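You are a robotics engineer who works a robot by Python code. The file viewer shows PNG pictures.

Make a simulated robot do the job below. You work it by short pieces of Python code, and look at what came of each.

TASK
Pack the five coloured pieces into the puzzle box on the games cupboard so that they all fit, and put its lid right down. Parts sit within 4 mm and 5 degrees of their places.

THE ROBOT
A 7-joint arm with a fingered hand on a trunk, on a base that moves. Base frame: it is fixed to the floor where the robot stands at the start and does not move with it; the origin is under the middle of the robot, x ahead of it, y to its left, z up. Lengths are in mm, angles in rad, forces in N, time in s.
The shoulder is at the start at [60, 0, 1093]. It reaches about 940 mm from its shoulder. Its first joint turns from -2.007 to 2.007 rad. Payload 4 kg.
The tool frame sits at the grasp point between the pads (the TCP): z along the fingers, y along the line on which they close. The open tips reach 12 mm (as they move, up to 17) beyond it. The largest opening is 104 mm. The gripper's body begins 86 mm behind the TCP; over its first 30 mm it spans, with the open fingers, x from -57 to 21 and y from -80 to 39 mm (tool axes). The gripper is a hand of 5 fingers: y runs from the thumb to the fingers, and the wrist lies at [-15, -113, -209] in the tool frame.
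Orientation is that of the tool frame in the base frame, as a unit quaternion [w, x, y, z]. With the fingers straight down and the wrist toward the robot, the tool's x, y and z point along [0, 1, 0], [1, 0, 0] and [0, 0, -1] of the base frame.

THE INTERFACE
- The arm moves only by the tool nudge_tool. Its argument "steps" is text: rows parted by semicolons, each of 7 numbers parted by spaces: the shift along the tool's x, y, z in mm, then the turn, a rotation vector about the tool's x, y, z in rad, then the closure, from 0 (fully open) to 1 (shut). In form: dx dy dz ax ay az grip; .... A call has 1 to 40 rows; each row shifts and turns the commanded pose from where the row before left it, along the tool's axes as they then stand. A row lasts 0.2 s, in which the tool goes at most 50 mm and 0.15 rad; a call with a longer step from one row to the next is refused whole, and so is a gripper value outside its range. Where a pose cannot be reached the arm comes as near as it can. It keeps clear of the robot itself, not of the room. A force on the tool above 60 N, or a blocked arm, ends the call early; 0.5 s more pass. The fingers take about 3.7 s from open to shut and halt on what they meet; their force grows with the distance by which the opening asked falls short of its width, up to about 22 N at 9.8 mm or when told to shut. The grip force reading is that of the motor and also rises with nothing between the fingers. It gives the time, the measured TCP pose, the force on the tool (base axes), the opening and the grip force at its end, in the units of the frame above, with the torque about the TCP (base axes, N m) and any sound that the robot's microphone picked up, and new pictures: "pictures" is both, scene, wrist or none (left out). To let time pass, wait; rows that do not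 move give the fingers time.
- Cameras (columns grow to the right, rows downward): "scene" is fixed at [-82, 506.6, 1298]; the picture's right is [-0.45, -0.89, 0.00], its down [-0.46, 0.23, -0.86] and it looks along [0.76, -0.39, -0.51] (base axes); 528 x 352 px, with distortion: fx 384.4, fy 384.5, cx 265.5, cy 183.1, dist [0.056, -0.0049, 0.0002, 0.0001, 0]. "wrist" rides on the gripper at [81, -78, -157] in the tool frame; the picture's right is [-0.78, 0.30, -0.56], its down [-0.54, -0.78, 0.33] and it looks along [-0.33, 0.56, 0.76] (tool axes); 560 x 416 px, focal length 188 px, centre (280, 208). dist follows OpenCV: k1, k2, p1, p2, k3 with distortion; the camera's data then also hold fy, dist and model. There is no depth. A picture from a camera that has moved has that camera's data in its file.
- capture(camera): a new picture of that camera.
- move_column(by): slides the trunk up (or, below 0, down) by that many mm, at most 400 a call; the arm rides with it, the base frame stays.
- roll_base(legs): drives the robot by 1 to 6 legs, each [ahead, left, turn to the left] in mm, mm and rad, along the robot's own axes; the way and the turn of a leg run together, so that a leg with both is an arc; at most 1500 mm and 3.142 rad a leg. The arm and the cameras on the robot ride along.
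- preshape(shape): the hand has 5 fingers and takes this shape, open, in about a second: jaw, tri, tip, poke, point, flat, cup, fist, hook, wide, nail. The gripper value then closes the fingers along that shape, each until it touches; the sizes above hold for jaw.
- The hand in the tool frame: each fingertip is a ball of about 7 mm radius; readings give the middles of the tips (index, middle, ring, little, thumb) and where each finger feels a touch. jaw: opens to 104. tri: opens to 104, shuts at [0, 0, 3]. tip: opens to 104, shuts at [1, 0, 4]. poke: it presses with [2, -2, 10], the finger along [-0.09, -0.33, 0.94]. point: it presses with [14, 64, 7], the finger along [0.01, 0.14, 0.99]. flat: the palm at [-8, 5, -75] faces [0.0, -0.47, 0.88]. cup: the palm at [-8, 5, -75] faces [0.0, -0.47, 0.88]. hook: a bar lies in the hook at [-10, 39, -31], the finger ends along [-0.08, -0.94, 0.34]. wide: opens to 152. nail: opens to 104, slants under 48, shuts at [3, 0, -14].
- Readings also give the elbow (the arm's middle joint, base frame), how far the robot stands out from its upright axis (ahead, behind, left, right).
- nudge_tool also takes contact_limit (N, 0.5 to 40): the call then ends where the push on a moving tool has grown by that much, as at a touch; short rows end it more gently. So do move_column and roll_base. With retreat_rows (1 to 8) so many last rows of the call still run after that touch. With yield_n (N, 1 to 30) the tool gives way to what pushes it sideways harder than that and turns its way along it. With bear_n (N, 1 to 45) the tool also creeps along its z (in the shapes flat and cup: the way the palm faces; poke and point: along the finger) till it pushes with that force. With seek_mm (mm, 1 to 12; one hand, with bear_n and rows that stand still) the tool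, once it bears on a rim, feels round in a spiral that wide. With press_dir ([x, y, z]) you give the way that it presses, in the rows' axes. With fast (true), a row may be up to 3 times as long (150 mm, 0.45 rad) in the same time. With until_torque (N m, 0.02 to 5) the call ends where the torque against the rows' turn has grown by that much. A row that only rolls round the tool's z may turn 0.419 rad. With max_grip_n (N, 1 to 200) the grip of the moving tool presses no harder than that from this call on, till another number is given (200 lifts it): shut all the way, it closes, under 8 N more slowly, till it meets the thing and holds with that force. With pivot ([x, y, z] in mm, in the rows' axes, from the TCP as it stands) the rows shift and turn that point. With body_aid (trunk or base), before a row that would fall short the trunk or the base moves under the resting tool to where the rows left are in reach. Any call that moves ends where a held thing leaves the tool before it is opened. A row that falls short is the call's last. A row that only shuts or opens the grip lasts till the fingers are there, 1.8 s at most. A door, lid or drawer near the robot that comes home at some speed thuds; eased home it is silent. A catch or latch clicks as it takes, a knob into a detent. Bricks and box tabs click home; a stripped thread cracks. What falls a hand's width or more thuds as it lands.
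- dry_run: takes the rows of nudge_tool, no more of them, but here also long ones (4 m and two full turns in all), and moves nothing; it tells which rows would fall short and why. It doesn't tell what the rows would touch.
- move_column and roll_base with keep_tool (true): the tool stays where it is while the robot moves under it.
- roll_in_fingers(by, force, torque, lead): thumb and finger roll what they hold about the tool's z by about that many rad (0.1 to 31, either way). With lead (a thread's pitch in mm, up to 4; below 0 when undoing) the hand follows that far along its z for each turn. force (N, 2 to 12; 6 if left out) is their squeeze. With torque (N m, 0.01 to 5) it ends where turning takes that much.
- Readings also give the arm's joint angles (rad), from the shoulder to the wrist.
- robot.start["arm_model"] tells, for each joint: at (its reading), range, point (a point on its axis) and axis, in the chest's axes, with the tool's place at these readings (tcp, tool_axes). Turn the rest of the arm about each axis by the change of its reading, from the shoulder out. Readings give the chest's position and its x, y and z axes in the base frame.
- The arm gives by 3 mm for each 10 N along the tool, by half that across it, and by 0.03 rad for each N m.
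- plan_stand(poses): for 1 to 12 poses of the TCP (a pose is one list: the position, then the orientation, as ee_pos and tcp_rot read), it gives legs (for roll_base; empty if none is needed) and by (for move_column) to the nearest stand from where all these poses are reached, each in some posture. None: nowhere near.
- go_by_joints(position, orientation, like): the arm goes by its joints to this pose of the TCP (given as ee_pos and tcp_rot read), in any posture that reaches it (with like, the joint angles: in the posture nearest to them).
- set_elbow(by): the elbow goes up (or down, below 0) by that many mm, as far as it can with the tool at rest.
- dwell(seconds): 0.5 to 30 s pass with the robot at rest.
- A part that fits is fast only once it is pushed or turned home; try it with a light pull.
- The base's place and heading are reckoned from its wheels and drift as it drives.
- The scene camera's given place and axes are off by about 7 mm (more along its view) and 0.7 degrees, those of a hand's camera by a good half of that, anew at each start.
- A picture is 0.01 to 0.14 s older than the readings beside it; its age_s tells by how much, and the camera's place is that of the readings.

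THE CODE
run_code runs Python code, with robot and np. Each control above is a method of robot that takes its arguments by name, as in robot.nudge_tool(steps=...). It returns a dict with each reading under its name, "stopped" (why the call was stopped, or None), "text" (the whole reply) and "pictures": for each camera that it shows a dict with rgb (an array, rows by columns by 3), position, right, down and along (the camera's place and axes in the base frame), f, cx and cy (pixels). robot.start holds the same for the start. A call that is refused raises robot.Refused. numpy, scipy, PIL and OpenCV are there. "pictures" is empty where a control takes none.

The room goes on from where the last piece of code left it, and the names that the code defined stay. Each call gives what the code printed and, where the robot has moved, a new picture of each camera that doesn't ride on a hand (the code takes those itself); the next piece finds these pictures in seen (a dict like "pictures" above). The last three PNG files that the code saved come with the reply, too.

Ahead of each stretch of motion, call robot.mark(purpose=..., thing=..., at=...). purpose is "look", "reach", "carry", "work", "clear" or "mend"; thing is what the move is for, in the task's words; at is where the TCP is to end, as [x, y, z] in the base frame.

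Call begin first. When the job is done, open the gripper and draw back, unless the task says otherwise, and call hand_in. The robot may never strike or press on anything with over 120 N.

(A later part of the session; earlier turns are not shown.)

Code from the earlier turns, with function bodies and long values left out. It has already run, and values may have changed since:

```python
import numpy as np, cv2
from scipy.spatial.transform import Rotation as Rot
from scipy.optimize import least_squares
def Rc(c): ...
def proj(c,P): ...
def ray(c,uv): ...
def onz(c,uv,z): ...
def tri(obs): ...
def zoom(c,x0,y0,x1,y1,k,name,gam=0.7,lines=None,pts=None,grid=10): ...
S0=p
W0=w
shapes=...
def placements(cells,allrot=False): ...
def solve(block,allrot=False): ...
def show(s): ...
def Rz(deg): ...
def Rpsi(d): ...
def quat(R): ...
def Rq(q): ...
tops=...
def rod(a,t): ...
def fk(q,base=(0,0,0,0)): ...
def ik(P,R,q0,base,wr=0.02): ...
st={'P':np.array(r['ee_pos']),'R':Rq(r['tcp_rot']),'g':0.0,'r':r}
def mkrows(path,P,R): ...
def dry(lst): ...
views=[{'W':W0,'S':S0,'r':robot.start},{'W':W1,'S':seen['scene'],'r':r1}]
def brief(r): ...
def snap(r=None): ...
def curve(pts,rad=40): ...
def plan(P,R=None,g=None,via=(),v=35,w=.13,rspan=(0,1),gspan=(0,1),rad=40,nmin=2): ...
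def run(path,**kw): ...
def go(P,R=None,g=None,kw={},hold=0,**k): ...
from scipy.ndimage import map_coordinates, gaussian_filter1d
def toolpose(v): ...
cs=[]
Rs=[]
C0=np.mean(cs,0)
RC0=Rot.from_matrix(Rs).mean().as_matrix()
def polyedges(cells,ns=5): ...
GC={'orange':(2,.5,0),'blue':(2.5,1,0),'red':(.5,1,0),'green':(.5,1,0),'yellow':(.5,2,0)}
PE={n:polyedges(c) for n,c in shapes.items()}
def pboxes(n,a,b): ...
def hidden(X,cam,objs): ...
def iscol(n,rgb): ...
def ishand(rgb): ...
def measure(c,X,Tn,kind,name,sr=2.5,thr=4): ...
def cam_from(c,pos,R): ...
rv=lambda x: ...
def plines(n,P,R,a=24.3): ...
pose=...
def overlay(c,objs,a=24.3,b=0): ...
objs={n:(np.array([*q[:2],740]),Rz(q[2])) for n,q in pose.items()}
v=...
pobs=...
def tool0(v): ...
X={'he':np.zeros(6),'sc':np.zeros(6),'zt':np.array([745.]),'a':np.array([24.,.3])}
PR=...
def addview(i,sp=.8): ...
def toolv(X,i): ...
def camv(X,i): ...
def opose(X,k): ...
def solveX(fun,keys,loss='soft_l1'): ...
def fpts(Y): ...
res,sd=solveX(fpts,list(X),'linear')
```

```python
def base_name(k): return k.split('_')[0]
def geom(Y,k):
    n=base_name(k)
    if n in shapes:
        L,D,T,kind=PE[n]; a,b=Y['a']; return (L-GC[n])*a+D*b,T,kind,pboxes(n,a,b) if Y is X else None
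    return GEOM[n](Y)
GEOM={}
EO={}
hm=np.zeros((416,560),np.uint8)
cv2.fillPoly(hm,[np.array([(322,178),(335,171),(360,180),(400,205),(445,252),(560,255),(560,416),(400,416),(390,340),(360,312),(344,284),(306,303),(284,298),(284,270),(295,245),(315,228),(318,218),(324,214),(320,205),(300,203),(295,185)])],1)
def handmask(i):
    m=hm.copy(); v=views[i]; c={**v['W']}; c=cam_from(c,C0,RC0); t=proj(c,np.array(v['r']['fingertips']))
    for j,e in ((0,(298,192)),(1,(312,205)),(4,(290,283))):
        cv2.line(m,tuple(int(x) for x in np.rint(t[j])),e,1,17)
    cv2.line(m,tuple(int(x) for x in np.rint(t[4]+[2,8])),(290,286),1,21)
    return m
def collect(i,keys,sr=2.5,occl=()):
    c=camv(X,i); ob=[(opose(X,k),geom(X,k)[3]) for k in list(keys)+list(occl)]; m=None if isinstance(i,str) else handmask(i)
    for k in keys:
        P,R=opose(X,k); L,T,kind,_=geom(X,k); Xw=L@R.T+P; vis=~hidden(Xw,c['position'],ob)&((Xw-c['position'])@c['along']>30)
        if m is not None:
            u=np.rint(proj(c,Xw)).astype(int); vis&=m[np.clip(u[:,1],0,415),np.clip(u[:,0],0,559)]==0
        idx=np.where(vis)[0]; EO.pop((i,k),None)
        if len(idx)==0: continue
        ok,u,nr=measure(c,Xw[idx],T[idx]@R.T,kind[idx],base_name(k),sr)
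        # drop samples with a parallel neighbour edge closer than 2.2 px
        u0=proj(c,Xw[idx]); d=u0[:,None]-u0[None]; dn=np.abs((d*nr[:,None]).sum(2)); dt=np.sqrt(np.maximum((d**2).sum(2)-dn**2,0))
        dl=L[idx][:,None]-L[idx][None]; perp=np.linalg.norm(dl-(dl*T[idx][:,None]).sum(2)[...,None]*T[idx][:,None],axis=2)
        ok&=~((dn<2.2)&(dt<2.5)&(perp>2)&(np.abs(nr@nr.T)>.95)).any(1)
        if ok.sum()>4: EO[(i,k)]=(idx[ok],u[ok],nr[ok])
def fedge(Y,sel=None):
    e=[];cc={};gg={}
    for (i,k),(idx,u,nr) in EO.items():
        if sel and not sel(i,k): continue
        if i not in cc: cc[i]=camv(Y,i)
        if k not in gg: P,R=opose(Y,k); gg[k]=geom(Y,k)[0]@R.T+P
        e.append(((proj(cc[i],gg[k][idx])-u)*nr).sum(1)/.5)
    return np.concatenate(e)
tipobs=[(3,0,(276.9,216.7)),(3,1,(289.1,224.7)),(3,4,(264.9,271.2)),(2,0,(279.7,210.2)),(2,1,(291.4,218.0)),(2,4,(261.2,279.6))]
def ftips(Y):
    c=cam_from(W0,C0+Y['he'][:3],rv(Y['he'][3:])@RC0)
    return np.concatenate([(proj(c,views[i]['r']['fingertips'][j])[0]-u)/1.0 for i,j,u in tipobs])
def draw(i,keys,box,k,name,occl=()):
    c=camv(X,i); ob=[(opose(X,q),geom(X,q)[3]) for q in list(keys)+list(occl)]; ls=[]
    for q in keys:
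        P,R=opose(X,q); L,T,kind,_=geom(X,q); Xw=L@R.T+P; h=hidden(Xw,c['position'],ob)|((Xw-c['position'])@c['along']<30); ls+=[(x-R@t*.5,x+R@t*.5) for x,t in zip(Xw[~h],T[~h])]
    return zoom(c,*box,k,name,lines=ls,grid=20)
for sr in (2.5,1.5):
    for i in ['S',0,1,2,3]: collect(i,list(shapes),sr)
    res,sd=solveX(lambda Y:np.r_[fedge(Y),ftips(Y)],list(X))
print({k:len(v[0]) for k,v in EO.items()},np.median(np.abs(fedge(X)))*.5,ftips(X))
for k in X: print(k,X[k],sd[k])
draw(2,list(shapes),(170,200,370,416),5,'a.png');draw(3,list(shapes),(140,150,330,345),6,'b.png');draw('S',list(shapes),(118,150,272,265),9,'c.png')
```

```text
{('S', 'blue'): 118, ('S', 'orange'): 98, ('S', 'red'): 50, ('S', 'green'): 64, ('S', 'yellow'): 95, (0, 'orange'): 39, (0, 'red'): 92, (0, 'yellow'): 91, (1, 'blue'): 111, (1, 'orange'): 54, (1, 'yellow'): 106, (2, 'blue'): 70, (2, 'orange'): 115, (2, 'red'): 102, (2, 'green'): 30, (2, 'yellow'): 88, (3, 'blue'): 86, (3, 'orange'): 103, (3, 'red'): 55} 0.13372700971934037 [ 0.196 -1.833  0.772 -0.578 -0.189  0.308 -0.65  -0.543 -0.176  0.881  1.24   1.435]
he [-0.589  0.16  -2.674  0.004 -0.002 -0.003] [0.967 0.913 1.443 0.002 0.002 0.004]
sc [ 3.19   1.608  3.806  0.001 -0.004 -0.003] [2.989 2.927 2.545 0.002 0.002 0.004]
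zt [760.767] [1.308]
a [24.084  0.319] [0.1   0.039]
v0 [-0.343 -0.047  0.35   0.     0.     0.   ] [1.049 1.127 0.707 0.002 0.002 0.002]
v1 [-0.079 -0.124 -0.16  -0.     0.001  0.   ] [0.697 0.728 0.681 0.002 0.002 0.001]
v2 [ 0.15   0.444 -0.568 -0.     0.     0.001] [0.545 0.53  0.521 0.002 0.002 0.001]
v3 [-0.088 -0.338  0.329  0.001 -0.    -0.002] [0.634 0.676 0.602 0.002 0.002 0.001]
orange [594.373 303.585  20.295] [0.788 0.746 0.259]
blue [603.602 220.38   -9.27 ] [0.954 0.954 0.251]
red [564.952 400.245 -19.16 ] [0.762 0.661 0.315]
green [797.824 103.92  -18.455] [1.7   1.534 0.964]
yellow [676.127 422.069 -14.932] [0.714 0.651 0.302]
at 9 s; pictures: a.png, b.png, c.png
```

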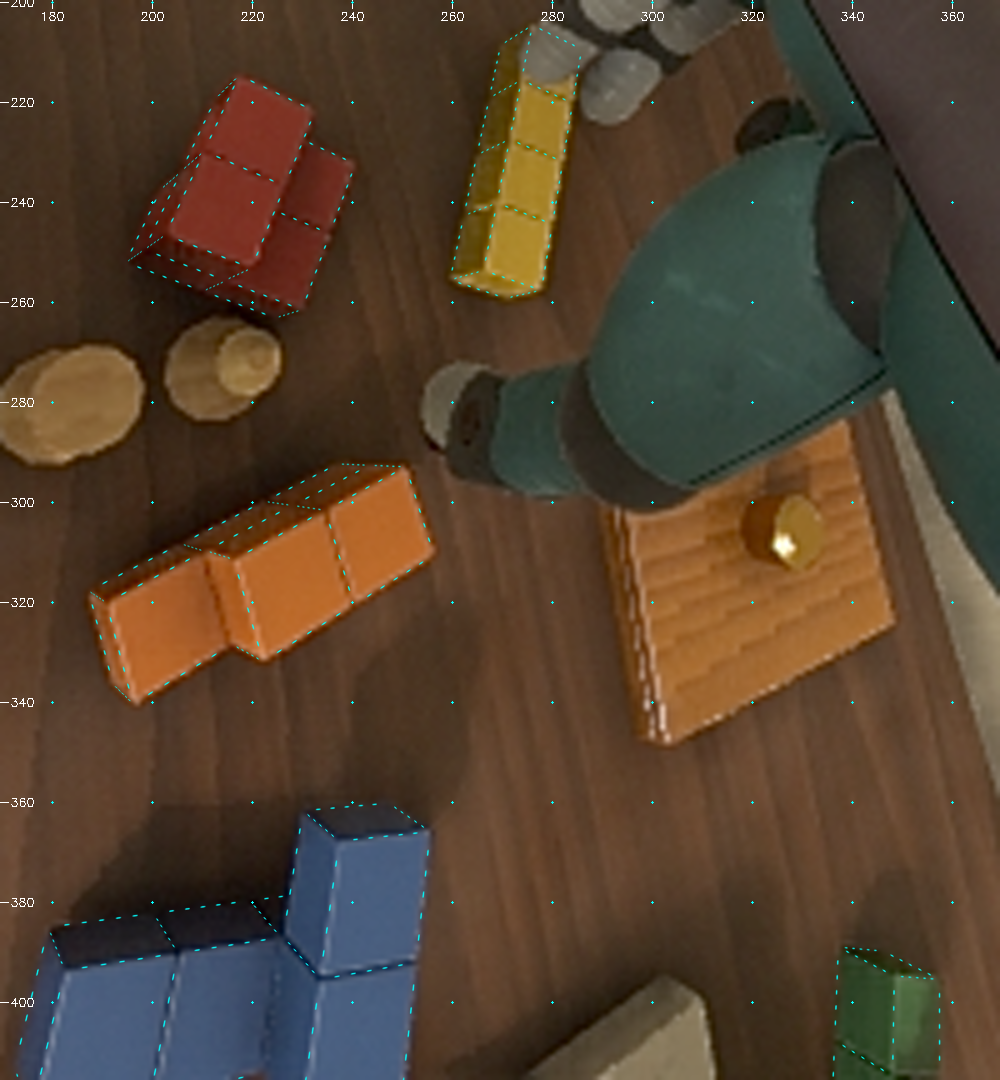

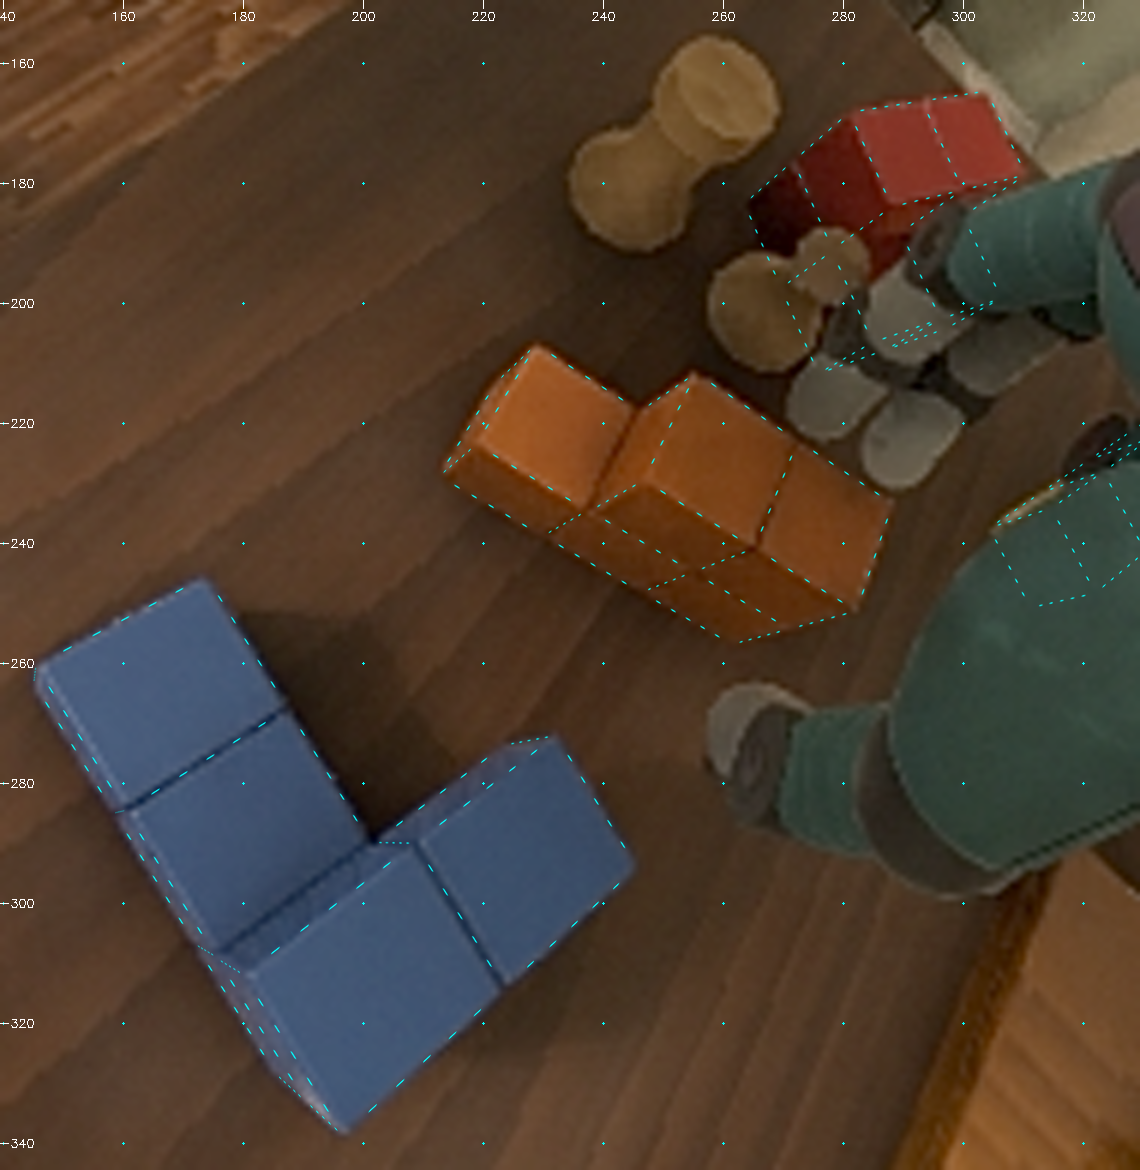

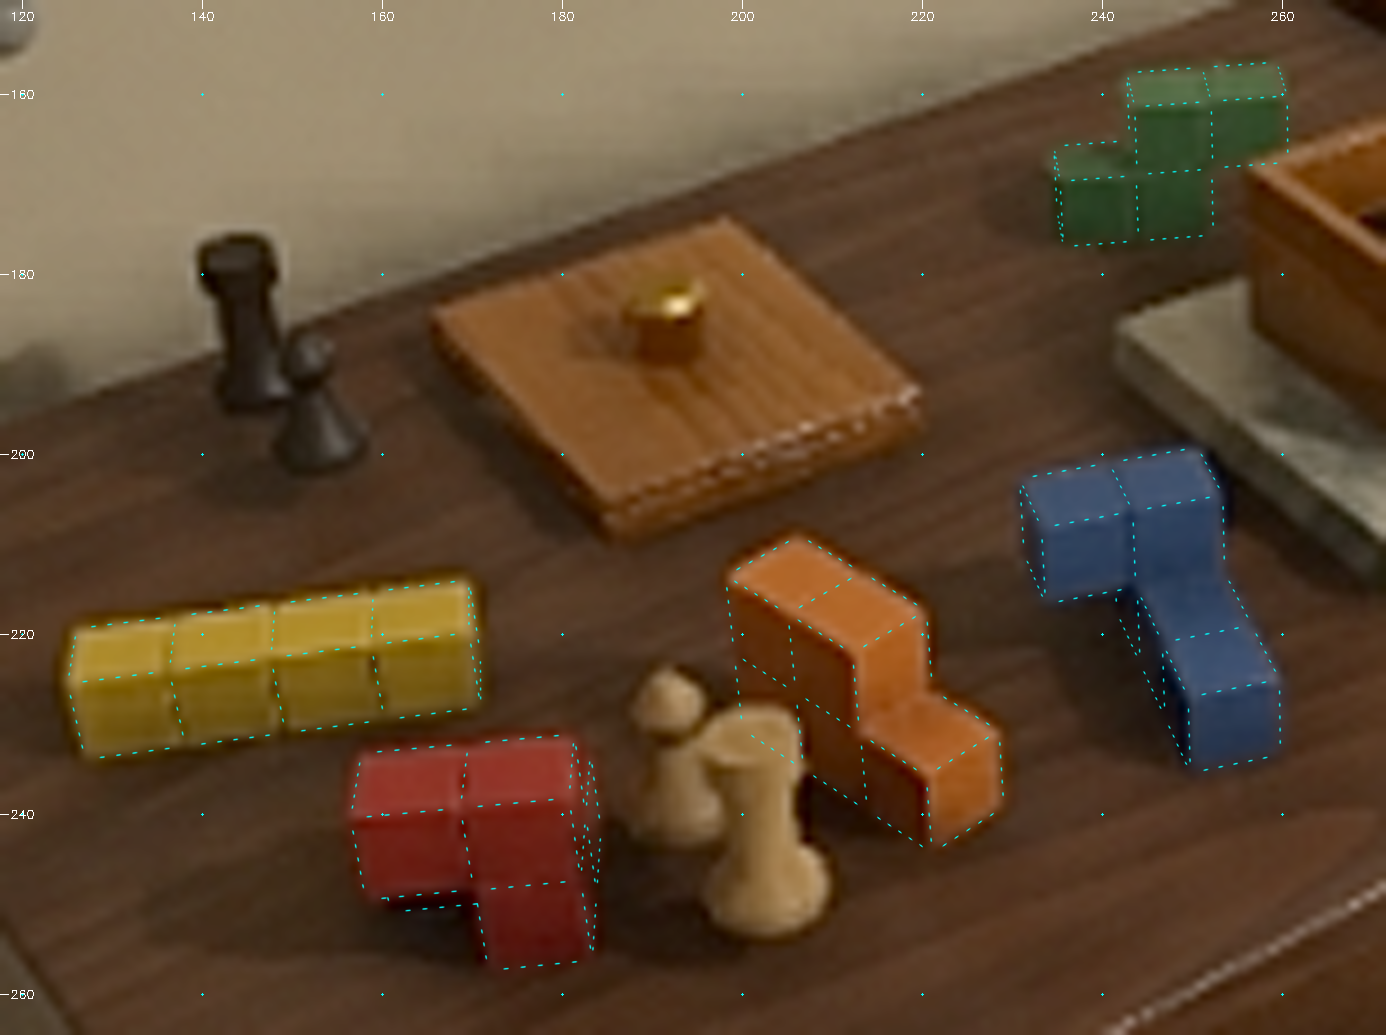

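```python
cS=camv(X,'S');c2=camv(X,2);c3=camv(X,3)
pawn=tri([(c3,(277.5,193.5)),(c2,(219,272)),(cS,(191.8,227.6))]);rook=tri([(c3,(259.5,164)),(c2,(188.5,277)),(cS,(200.7,231.3))])
print(pawn,rook)
P,R=opose(X,'orange');print('rel orange',R.T@(pawn[0]-P),R.T@(rook[0]-P))
P,R=opose(X,'red');print('rel red',R.T@(pawn[0]-P),R.T@(rook[0]-P))
print('knob',tri([(c3,(347.5,355.5)),(c2,(328,305.3)),(cS,(191.3,182.7))]))
print('black rook',onz(cS,(143.7,178),761+55))
def seg(a,b,n):
    a=np.array(a,float);b=np.array(b,float); t=np.linspace(.08,.92,n)[:,None]; return a+(b-a)*t,np.tile((b-a)/np.linalg.norm(b-a),(n,1))
def rect(hx,hy,z,n,cx=0,cy=0):
    c=[(cx-hx,cy-hy,z),(cx+hx,cy-hy,z),(cx+hx,cy+hy,z),(cx-hx,cy+hy,z)]; return [seg(c[i],c[(i+1)%4],n) for i in range(4)]
def boxgeom(Y):
    hx,hy,t,h=Y['bd']; S=rect(hx,hy,0,16)+rect(hx-t,hy-t,0,16)+rect(hx,hy,-h,12)+[seg((sx*hx,sy*hy,0),(sx*hx,sy*hy,-h),8) for sx in(-1,1) for sy in(-1,1)]
    L=np.concatenate([s[0] for s in S]);T=np.concatenate([s[1] for s in S]); e=.3; A=np.array
    bx=[(A([-hx+e,-hy+e,-h+e]),A([-hx+t-e,hy-e,-e])),(A([hx-t+e,-hy+e,-h+e]),A([hx-e,hy-e,-e])),(A([-hx+e,-hy+e,-h+e]),A([hx-e,-hy+t-e,-e])),(A([-hx+e,hy-t+e,-h+e]),A([hx-e,hy-e,-e]))]
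    return L,T,np.ones(len(L),int),bx
def lidgeom(Y):
    hx,hy,h=Y['ld']; S=rect(hx,hy,h,16)+rect(hx,hy,0,12)
    L=np.concatenate([s[0] for s in S]);T=np.concatenate([s[1] for s in S])
    return L,T,np.ones(len(L),int),[(np.array([-hx+.3,-hy+.3,.3]),np.array([hx-.3,hy-.3,h-.3]))]
GEOM['box']=boxgeom;GEOM['lid']=lidgeom
X['bd']=np.array([44,56,6,54.]);X['box']=np.array([675,70,828,0,0,8.]);PR['box']=(X['box'].copy(),np.array([100,100,100,.01,.01,100]));X['sl']=np.array([70,82,15.])
def fb(Y):
    hx,hy,t,h=Y['bd'];sx,sy,sh=Y['sl'];P,R=opose(Y,'box')
    L=np.array([(-hx,hy,-h),(-hx,-hy,-h),(hx,hy,-h),(-hx,hy,0),(-hx,-hy,0),(hx,hy,0),(hx,-hy,0),(-sx,sy,-h),(-sx,-sy,-h),(sx,sy,-h),(-sx,sy,-h-sh),(-sx,-sy,-h-sh),(sx,sy,-h-sh)])
    u=[(275.7,200.5),(310.5,187),(256.5,185),(275.7,182.2),(311.5,169),(256,168),(289.5,157),(272,210),(325.7,188.5),(241.3,185.7),(272,215.7),(325.5,194),(241.7,190.7)]
    return np.r_[(proj(cS,L@R.T+P)-u).ravel()/.4,(P[2]-h-sh-Y['zt'][0])/.1,(t-6)]
res,sd=solveX(fb,['box','bd','sl'],'linear');print(X['box'],X['bd'],X['sl'],sd)
X['ld']=np.array([61,49,10.]);X['lid']=np.array([772,289,8.])
def fl(Y):
    hx,hy,h=Y['ld'];P,R=opose(Y,'lid');e=[]
    for c,l,u in [(cS,(hx,hy,h),(165.5,184.5)),(cS,(hx,-hy,h),(198.5,173.7)),(cS,(-hx,-hy,h),(220,193)),(cS,(-hx,hy,0),(186,210)),(c2,(hx,-hy,h),(348.5,323.7)),(c2,(-hx,-hy,h),(302.5,348.5)),(c3,(hx,hy,h),(370.5,338.5)),(c3,(-hx,-hy,0),(279,367.5))]:
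        e+=list(proj(c,P+R@l)[0]-u)
    return np.array(e)/.5
res,sd=solveX(fl,['lid','ld'],'linear');print(X['lid'],X['ld'],fl(X)*.5)
draw('S',['box','lid'],(160,145,335,222),8,'a.png');draw(3,['lid'],(270,285,385,416),8,'b.png');draw(2,['lid'],(275,270,365,360),10,'c.png')
```

```text
(array([569.114, 350.449, 807.756]), [array([ 0.8, -0.2]), array([0.2, 0.1]), array([0.4, 0.4])]) (array([530.224, 343.923, 822.449]), [array([1.7, 0.3]), array([-1.3,  1.5]), array([-0.1,  0.4])])
rel orange [-7.436 52.716 46.989] [-46.176  60.084  61.682]
rel red [ 20.275 -45.672  46.989] [-14.319 -64.601  61.682]
knob (array([774.787, 288.53 , 792.963]), [array([-0.9, -0.9]), array([0.8, 0.4]), array([-0.1,  0.1])])
black rook [814.078 396.958 816.   ]
[669.041  74.052 831.885  -0.      0.      7.617] [43.766 55.508  6.    53.387] [69.981 86.004 17.731] {'box': array([1.015, 0.636, 0.854, 0.01 , 0.01 , 0.267]), 'bd': array([0.554, 0.479, 1.   , 0.766]), 'sl': array([0.627, 0.542, 0.845])}
[775.877 287.582   7.902] [61.77  48.733 14.101] [-0.401 -0.372 -0.22   0.084  0.013 -0.041 -0.396  0.019  0.21  -0.121  0.428  0.448 -0.802  0.234 -0.04  -0.274]
at 9 s; pictures: a.png, b.png, c.png
```

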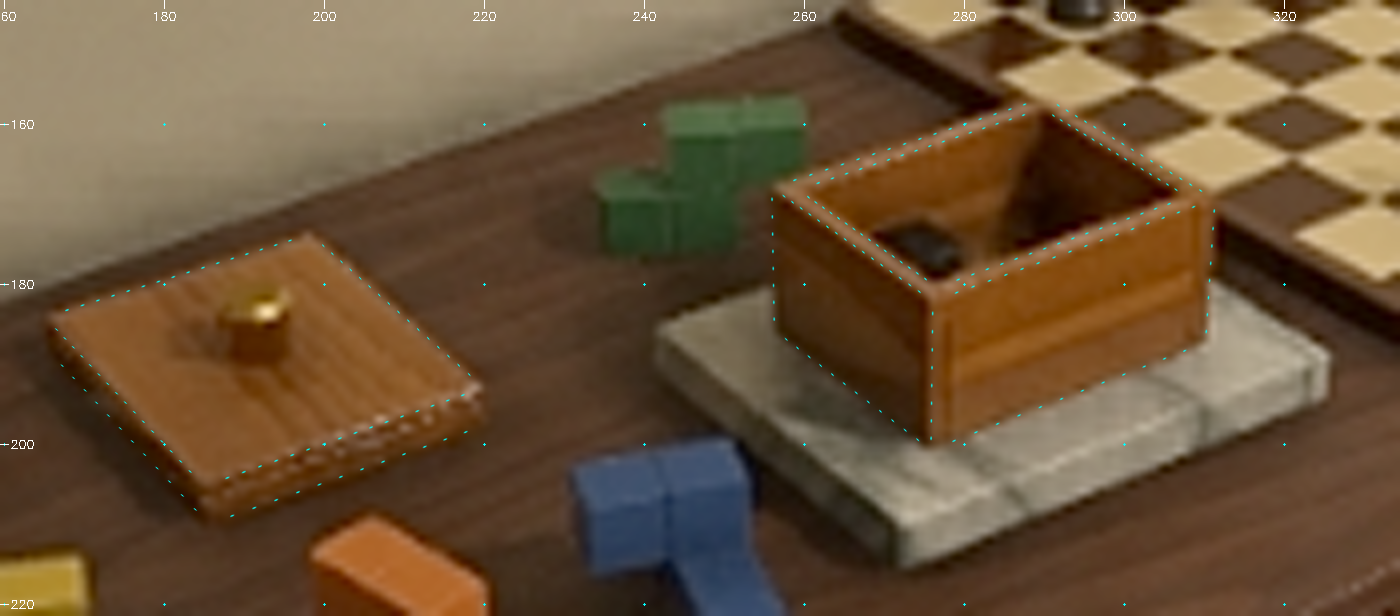

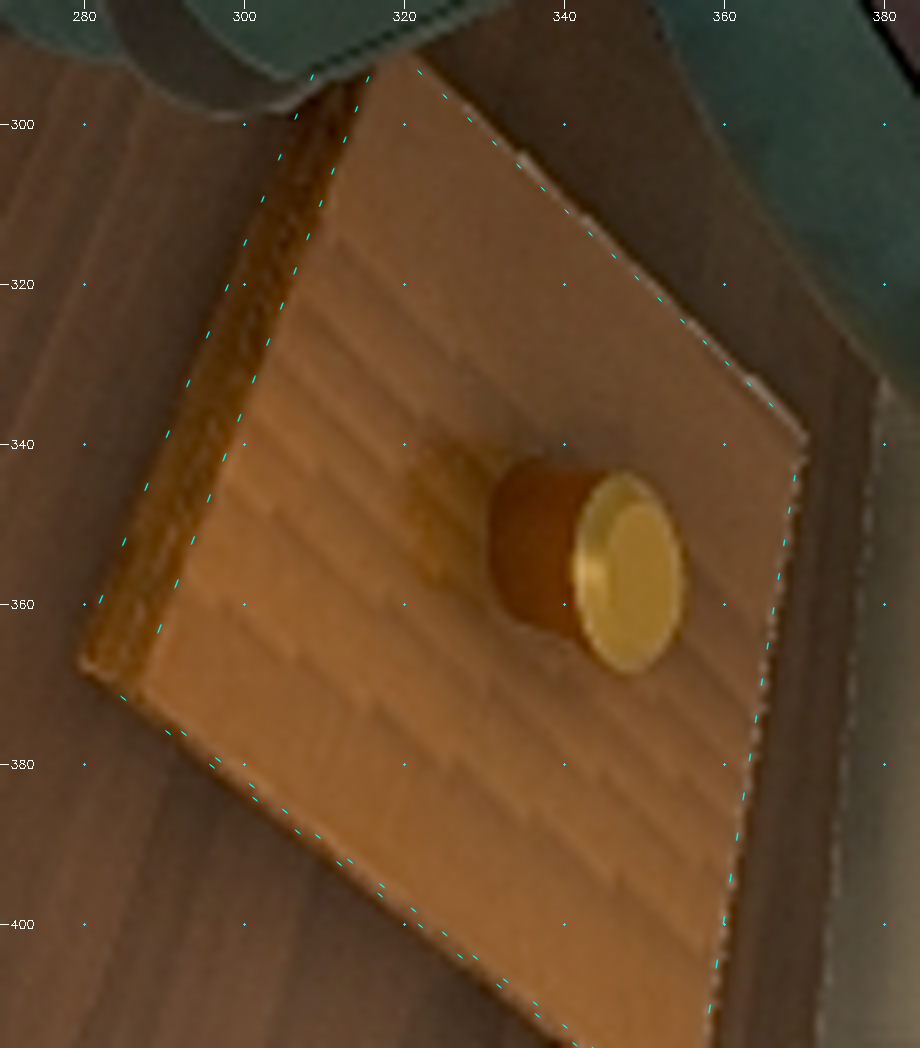

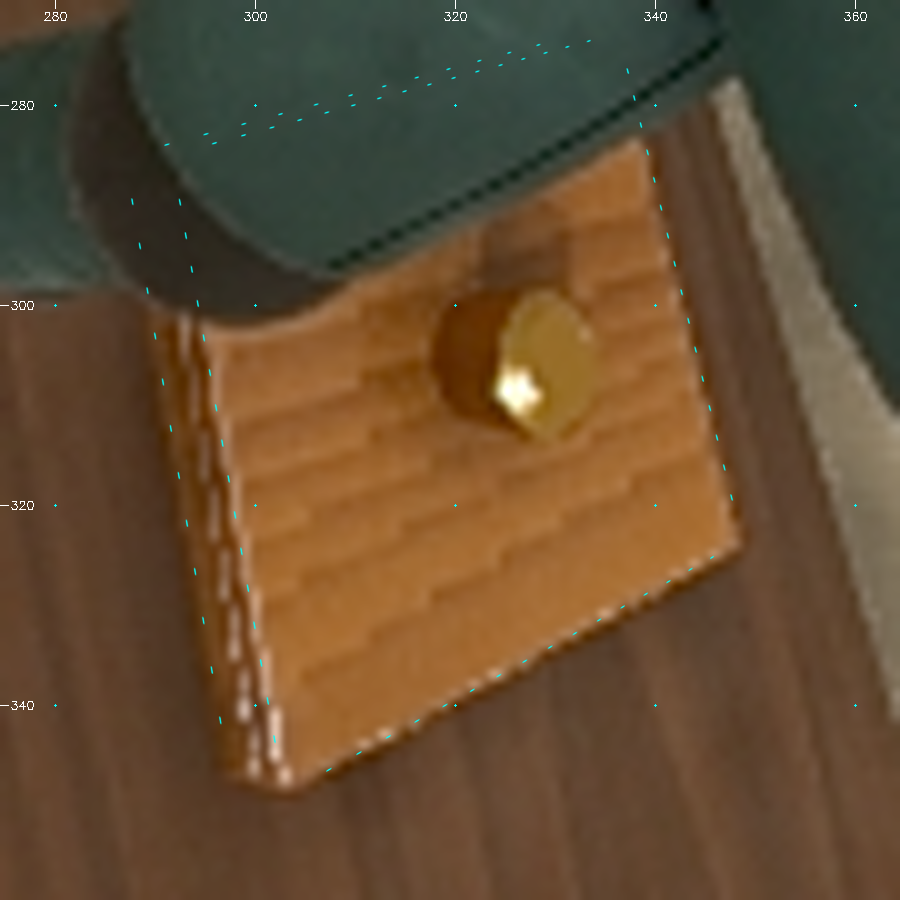

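```python
def bias(i=-1):
    i%=len(views); P,R=toolv(X,i); return P-views[i]['P'],np.degrees(Rot.from_matrix(R@views[i]['R'].T).as_rotvec())
print(bias(2),bias(3))
B=bias(3)[0]
P,R=opose(X,'orange'); G=P+R@[-4.5,0,48-7+3.6]
robot.mark(purpose='reach',thing='orange piece',at=G.round(1).tolist())
go(G-B,X['orange'][2]+90,.66,via=[G-B+[0,0,17]],v=6,rad=6)
v=snap(); addview(len(views)-1)
def refit(i,keys,free=(),srs=(2.5,1.5),occl=(),scene=False):
    if 'v%d'%i not in X: addview(i)
    ids=[i]+(['S%d'%i] if scene else [])
    for sr in srs:
        for j in ids: collect(j,keys,sr if j==i else min(sr,1.5),occl)
        res,sd=solveX(lambda Y:fedge(Y,lambda j,k:j in ids),['v%d'%i]+list(free))
    for j in ids: print(j,{k:(len(v[0]),round(float(np.median(np.abs(fedge(X,lambda a,b:(a,b)==(j,k))))*.5),2)) for (jj,k),v in EO.items() if jj==j})
    for k in ['v%d'%i]+list(free): print(k,X[k],sd[k])
refit(4,['orange','blue','red'])
def intool(i,k):
    P,R=toolv(X,i); Po,Ro=opose(X,k); return R.T@(Po-P),R.T@Ro
print(intool(4,'orange'),bias(4))
draw(4,['orange','blue','red'],(140,150,330,345),6,'a.png')
```

```text
(array([-2.294, -2.72 ,  0.563]), array([-0.095, -0.062, -0.123])) (array([-2.62 , -3.351,  0.585]), array([ 0.135, -0.104, -0.123]))
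t 10.5 stop None pos [591.7, 303.0, 804.6] err [-1.073 -2.375 -0.182] roterr [-0.133  0.093  0.212] F [-0.3, 0.4, 0.0] T [0.02, -0.01, -0.02] w 35.5 gf 0.1
   tips [[9.0, 25.1, 4.2], [-8.4, 24.1, 4.4], [0.1, -26.0, 3.4]] q [0.363, 1.199, 0.963, 1.7, -0.407, 0.644, -1.405]
    joints allow a turn about the tool's z of : [6.283, -2.443]
view 4
4 {'orange': (81, 0.13), 'blue': (82, 0.14), 'red': (31, 0.23)}
v4 [-1.283  0.268 -0.531  0.002  0.     0.001] [0.074 0.071 0.19  0.001 0.002 0.001]
(array([-3.704, -0.481, 43.362]), array([[-1.   , -0.002,  0.002],
       [-0.002,  1.   ,  0.001],
       [-0.002,  0.001, -1.   ]])) (array([-1.939, -2.635, -0.645]), array([0.006, 0.131, 0.12 ]))
at 11 s; pictures: scene, a.png
```

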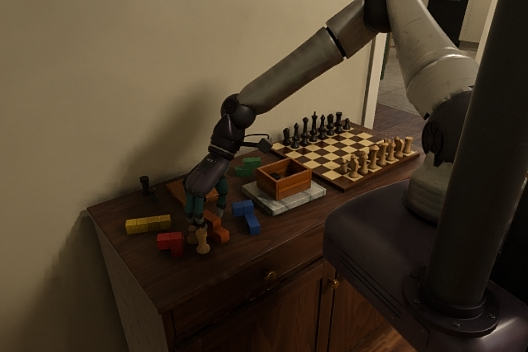

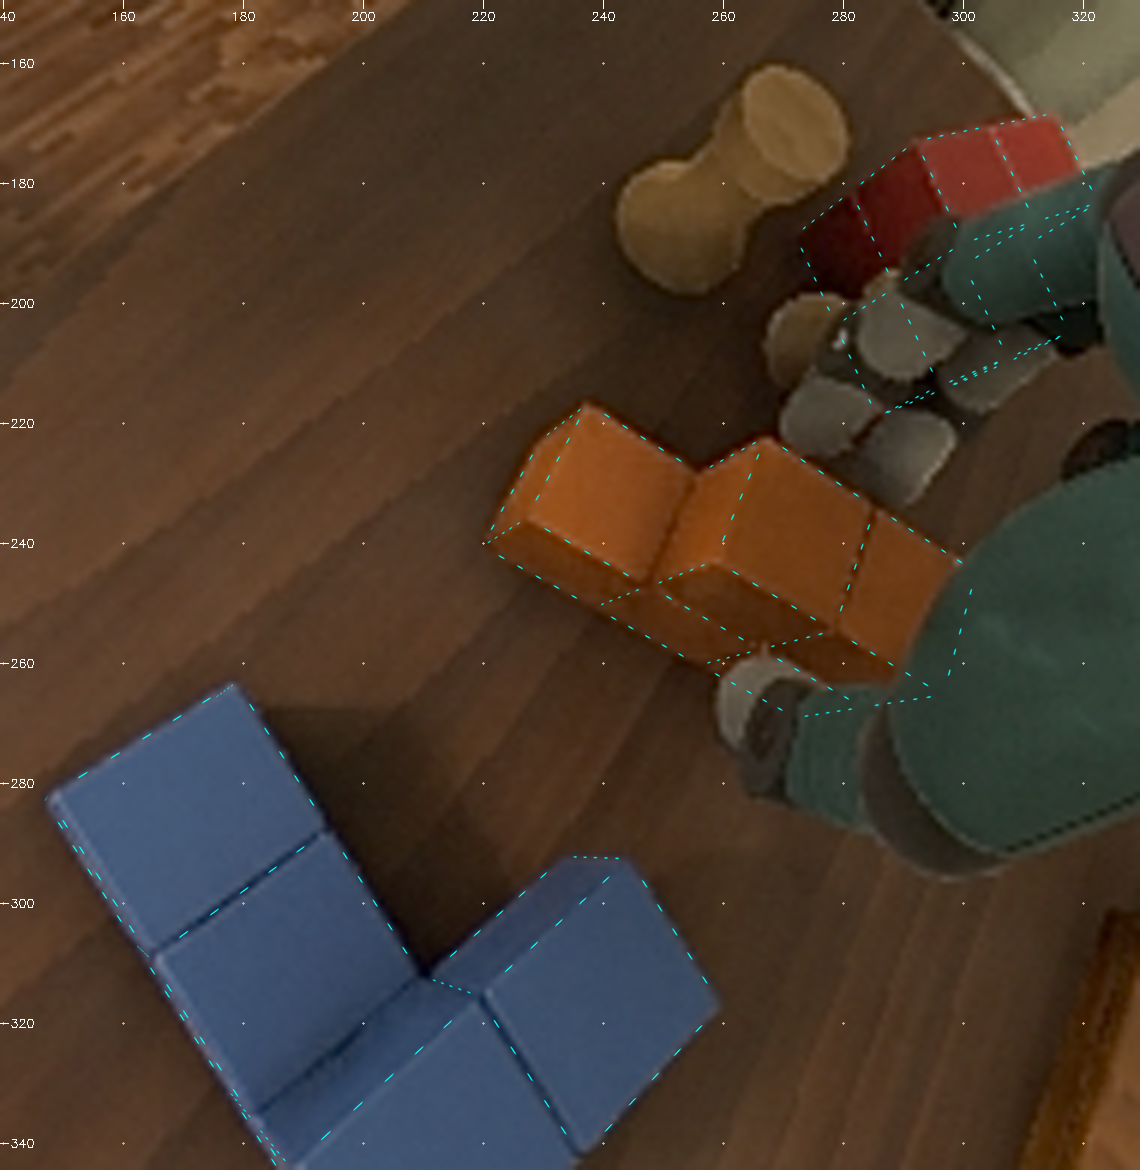

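```python
def grip(g,n=1,**kw): return run([(st['P'],st['R'],g)]*n,**kw)
grip(1.0,2,max_grip_n=7)
v=snap(); i=len(views)-1; addview(i)
def six(P,R): return np.r_[P,Rot.from_matrix(R).as_euler('xyz',degrees=True)]
X['orange_5']=six(*opose(X,'orange'))
refit(5,['orange_5','blue','red'],free=['orange_5'],scene=True)
print(intool(5,'orange_5'),bias(5))
draw(5,['orange_5'],(210,185,320,290),9,'a.png')
```

```text
t 12.3 stop None pos [591.2, 302.5, 804.2] err [-1.573 -2.875 -0.582] roterr [-0.02   0.113  0.212] F [-0.3, 0.9, -0.6] T [0.01, -0.03, 0.05] w 19.5 gf 7.4
   tips [[8.4, 17.2, 4.4], [-9.0, 15.7, 4.3], [0.5, -19.2, 2.8]] q [0.365, 1.199, 0.963, 1.702, -0.408, 0.642, -1.405]
    mean force : [0.13, -0.02, 0.21]
    touch : [[8.7, 11.2, 4.2], [-10.1, 10.5, 4.0], None, None, [0.1, -12.2, 2.6]]
    joints allow a turn about the tool's z of : [6.283, -2.443]
view 5
5 {'orange_5': (72, 0.12), 'blue': (76, 0.15), 'red': (31, 0.28)}
S5 {'orange_5': (88, 0.16), 'blue': (116, 0.15), 'red': (42, 0.12)}
v5 [-0.173 -0.266  0.244  0.002  0.001 -0.001] [0.101 0.076 0.246 0.002 0.002 0.001]
orange_5 [594.412 303.379 760.78    0.057   0.52   20.532] [0.201 0.215 0.251 0.317 0.336 0.287]
(array([-4.31 , -0.308, 43.137]), array([[-1.   ,  0.003, -0.007],
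       [ 0.003,  1.   , -0.   ],
       [ 0.007, -0.   , -1.   ]])) (array([-2.426, -3.203, -0.858]), array([-0.007,  0.11 ,  0.085]))
at 12 s; pictures: scene, a.png
```

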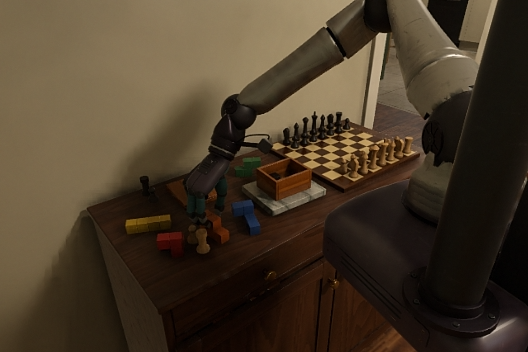

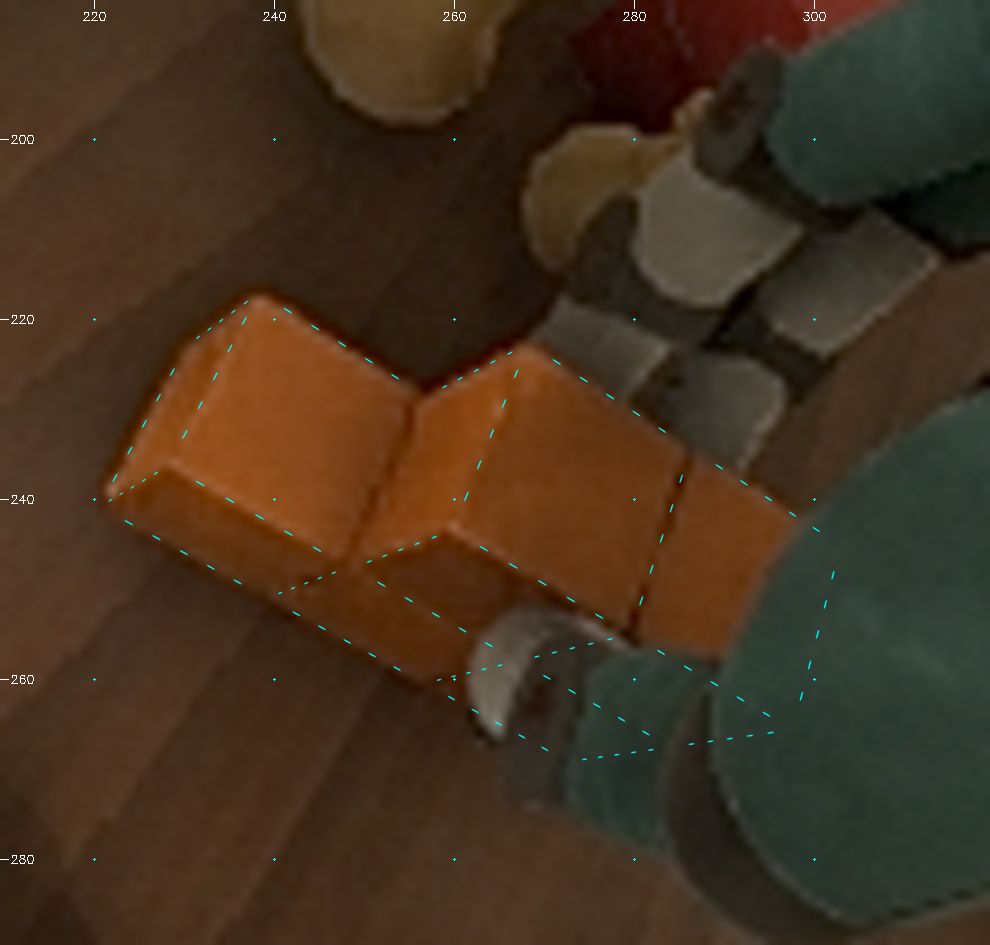

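```python
SLOT={'orange':((-24,-24),-90),'blue':((-24,24),180),'green':((0,24),180),'red':((0,-24),0),'yellow':((24,0),0),'lid':((0,0),-90)}
def target(n,inh,h,d=(0,0),dyaw=0):
    # tool pose that puts piece n's underside h above the rim at its slot
    Pb,Rb=opose(X,'box'); Po=Pb+Rb@[SLOT[n][0][0]+d[0],SLOT[n][0][1]+d[1],h]; Ro=Rb@Rz(SLOT[n][1]+dyaw)
    R=Ro@inh[1].T; return Po-R@inh[0],R
inh=intool(5,'orange'); B=np.array([-2.3,-3,0])
P,R=target('orange',inh,13); print(P)
robot.mark(purpose='carry',thing='orange piece',at=target('orange',inh,-32)[0].round(1).tolist())
go(P-B,R,via=[st['P']+[0,0,92]],v=28,w=.12,rspan=(.13,1),rad=45)
v=snap(); addview(6)
def held(i,k,inh):
    P,R=toolv(X,i); X[k]=six(P+R@inh[0],R@inh[1])
held(6,'orange_6',inh)
draw(6,['orange_6','box'],(160,150,350,320),7,'a.png');zoom(v['W'],0,0,560,416,2,'b.png',grid=40)
```

```text
[647.94   51.32  888.042]
t 16.9 stop None pos [647.9, 54.1, 889.1] err [-2.34  -0.22   1.058] roterr [ 0.118  0.276 -0.161] F [0.7, 0.6, -1.1] T [-0.03, -0.04, -0.04] w 19.8 gf 7.4
   tips [[8.4, 17.2, 4.4], [-9.0, 15.7, 4.3], [0.5, -19.2, 2.8]] q [0.517, 0.504, 0.456, 2.166, 0.202, -0.122, -0.522]
    touch : [[9.2, 10.6, 3.5], [-9.1, 10.5, 4.1], None, None, [0.1, -12.3, 2.5]]
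    joints allow a turn about the tool's z of : [0.524, -3.665]
view 6
at 17 s; pictures: scene, a.png, b.png
```

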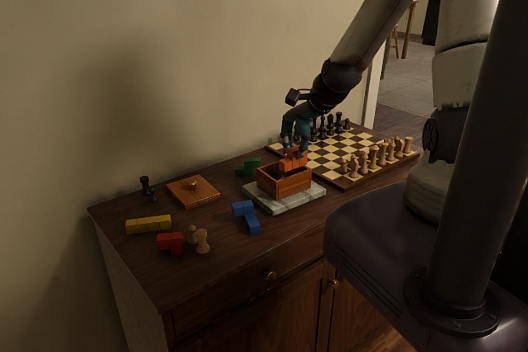

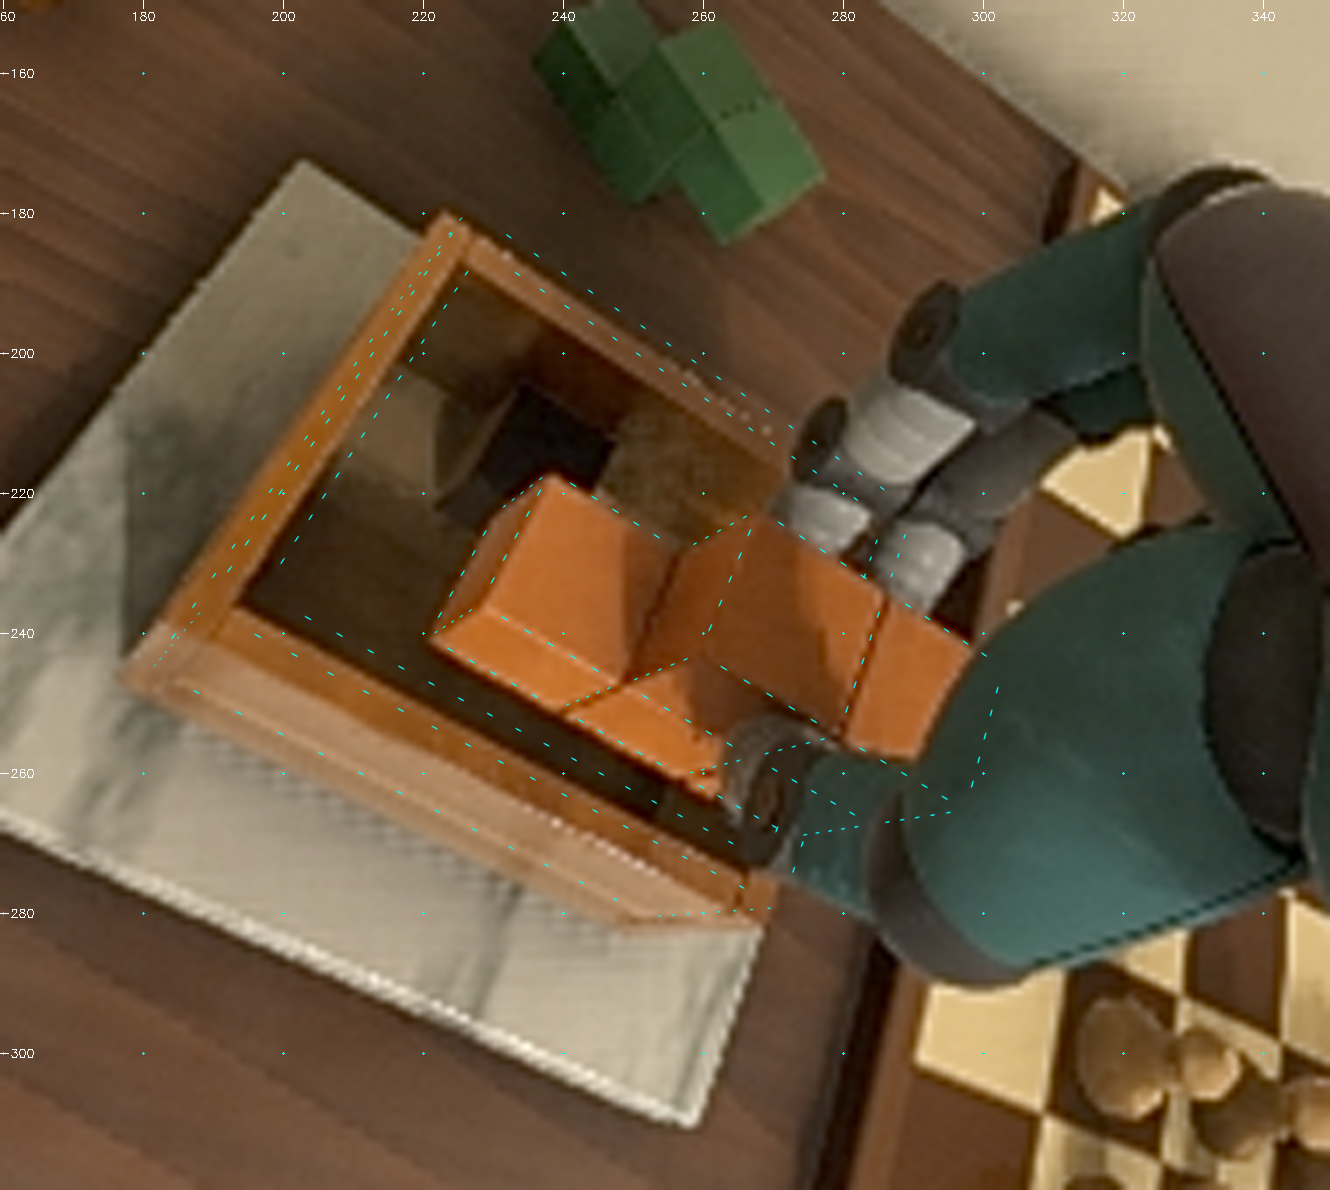

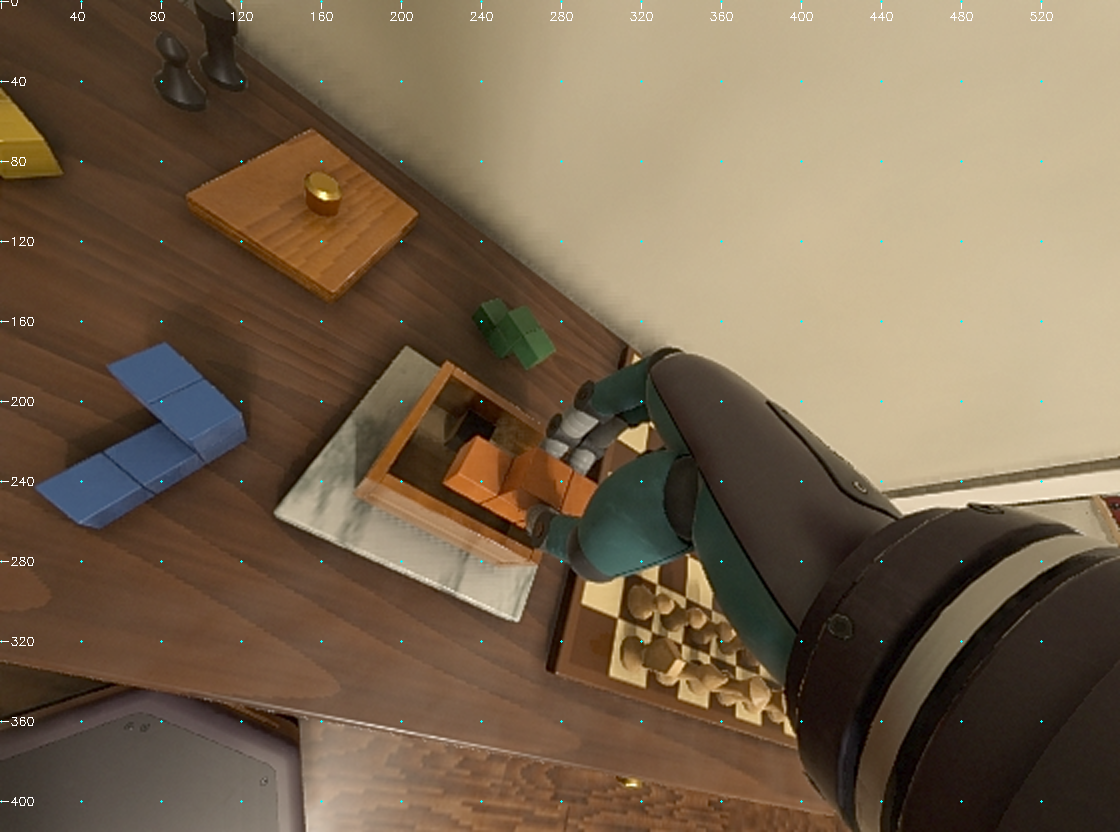

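```python
refit(6,['blue','green','yellow'],srs=(4,2.5),free=['green'])
c6=camv(X,6)
def fb6(Y):
    hx,hy,t,h=Y['bd'];P,R=opose(Y,'box')
    L=np.array([(hx,hy,0),(hx-t,hy-t,0),(-hx+t,hy-t,0),(-hx,hy,0),(-hx,hy,-h),(-hx,-hy,0),(-hx,-hy,-h)])
    u=[(223.2,179.4),(225.5,186.9),(193.5,235.5),(182.4,238.1),(176.4,247.1),(268.8,282.1),(248.4,283.2)]
    return (proj(camv(Y,6),L@R.T+P)-u).ravel()/.4
collect('S',['box','lid'],1.5,occl=list(shapes))
res,sd=solveX(fb6,['box'],'linear');print(X['box'],fb6(X)*.4)
held(6,'orange_6',inh)
VK={'S':list(shapes)+['box','lid'],0:list(shapes),1:list(shapes),2:list(shapes)+['lid'],3:list(shapes)+['lid'],4:['orange','blue','red','lid'],6:['blue','green','yellow','lid','box','orange_6'],'S6':['orange_6']}
for k in list(EO):
    if k[0] in (5,'S5'): del EO[k]
def glob(srs=(2,1.5),skip=()):
    for sr in srs:
        for i,ks in VK.items():
            if i not in skip: collect(i,ks,sr if not isinstance(i,str) else 1.5)
        keys=['he','sc','zt','a','bd','ld']+['v%d'%i for i in VK if not isinstance(i,str)]+sorted({k for i,k in EO if i in VK})
        res,sd=solveX(lambda Y:np.r_[fedge(Y,lambda i,k:i in VK),ftips(Y)],keys)
    return keys,sd
glob((2,),skip=('S','S6')); keys,sd=glob()
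for k in keys: print(k,X[k],sd[k])
print(intool(6,'orange_6'))
def inbox(k,bk='box'):
    Pb,Rb=opose(X,bk);P,R=opose(X,k); return six(Rb.T@(P-Pb),Rb.T@R@Rz(-SLOT[base_name(k)][1]))
print(inbox('orange_6'))
draw(6,['orange_6','box','green'],(160,140,330,300),7,'a.png');draw('S6',['orange_6','box','green'],(230,130,335,222),11,'b.png')
```

```text
6 {'blue': (105, 0.16), 'green': (78, 0.23), 'yellow': (16, 0.2)}
v6 [ 1.418  0.133 -0.037 -0.    -0.001  0.002] [0.234 0.167 0.44  0.001 0.002 0.001]
green [798.239 104.893 -18.843] [0.517 0.281 0.547]
[665.253  76.554 833.307   0.      0.      7.184] [ 0.279  0.637 -0.187 -0.911 -1.462  0.456  1.015 -0.07   0.207 -0.347 -0.722  0.168  1.078 -0.007]
he [-0.557  0.431 -2.198  0.002 -0.001 -0.001] [0.524 0.559 1.051 0.001 0.001 0.002]
sc [ 4.203  2.015  3.679  0.003 -0.005 -0.005] [1.748 1.976 1.672 0.001 0.001 0.002]
zt [760.861] [1.168]
a [24.075  0.329] [0.061 0.029]
bd [43.397 55.163  6.695 54.709] [0.232 0.3   0.162 0.72 ]
ld [61.465 49.31  14.747] [0.195 0.142 0.18 ]
v0 [-0.46   0.095  0.343  0.     0.     0.   ] [0.985 1.019 0.695 0.002 0.002 0.002]
v1 [-0.092 -0.125  0.057 -0.001  0.001 -0.   ] [0.692 0.718 0.644 0.002 0.002 0.001]
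v2 [ 0.317 -0.033 -0.322 -0.    -0.     0.002] [0.448 0.44  0.42  0.001 0.001 0.001]
v3 [ 0.395 -0.366  0.221 -0.     0.002 -0.002] [0.477 0.511 0.417 0.002 0.001 0.001]
v4 [-0.844  0.262 -0.474  0.001  0.     0.001] [0.476 0.506 0.43  0.002 0.001 0.001]
v6 [ 0.204  0.229  0.126 -0.001  0.001 -0.001] [0.709 0.713 0.485 0.001 0.001 0.001]
blue [603.577 220.72   -9.402] [0.519 0.497 0.152]
box [663.513  77.399 835.53    0.      0.      7.091] [0.776 0.728 1.339 0.01  0.01  0.197]
green [797.29  104.239 -18.838] [0.887 0.77  0.474]
lid [774.909 287.921   7.385] [0.69  0.627 0.169]
orange [594.611 303.79   20.14 ] [0.497 0.478 0.181]
orange_6 [647.31   49.53  846.581  -1.398   0.537 -82.488] [0.786 0.725 1.237 0.352 0.409 0.347]
red [565.46  400.387 -19.232] [0.557 0.541 0.26 ]
yellow [676.782 421.968 -14.94 ] [0.609 0.579 0.236]
(array([-4.237, -0.722, 42.661]), array([[-1.   , -0.001, -0.007],
       [-0.001,  1.   ,  0.02 ],
       [ 0.007,  0.02 , -1.   ]]))
[-19.519 -25.655  11.052   0.536   1.398   0.435]
at 17 s; pictures: a.png, b.png
```

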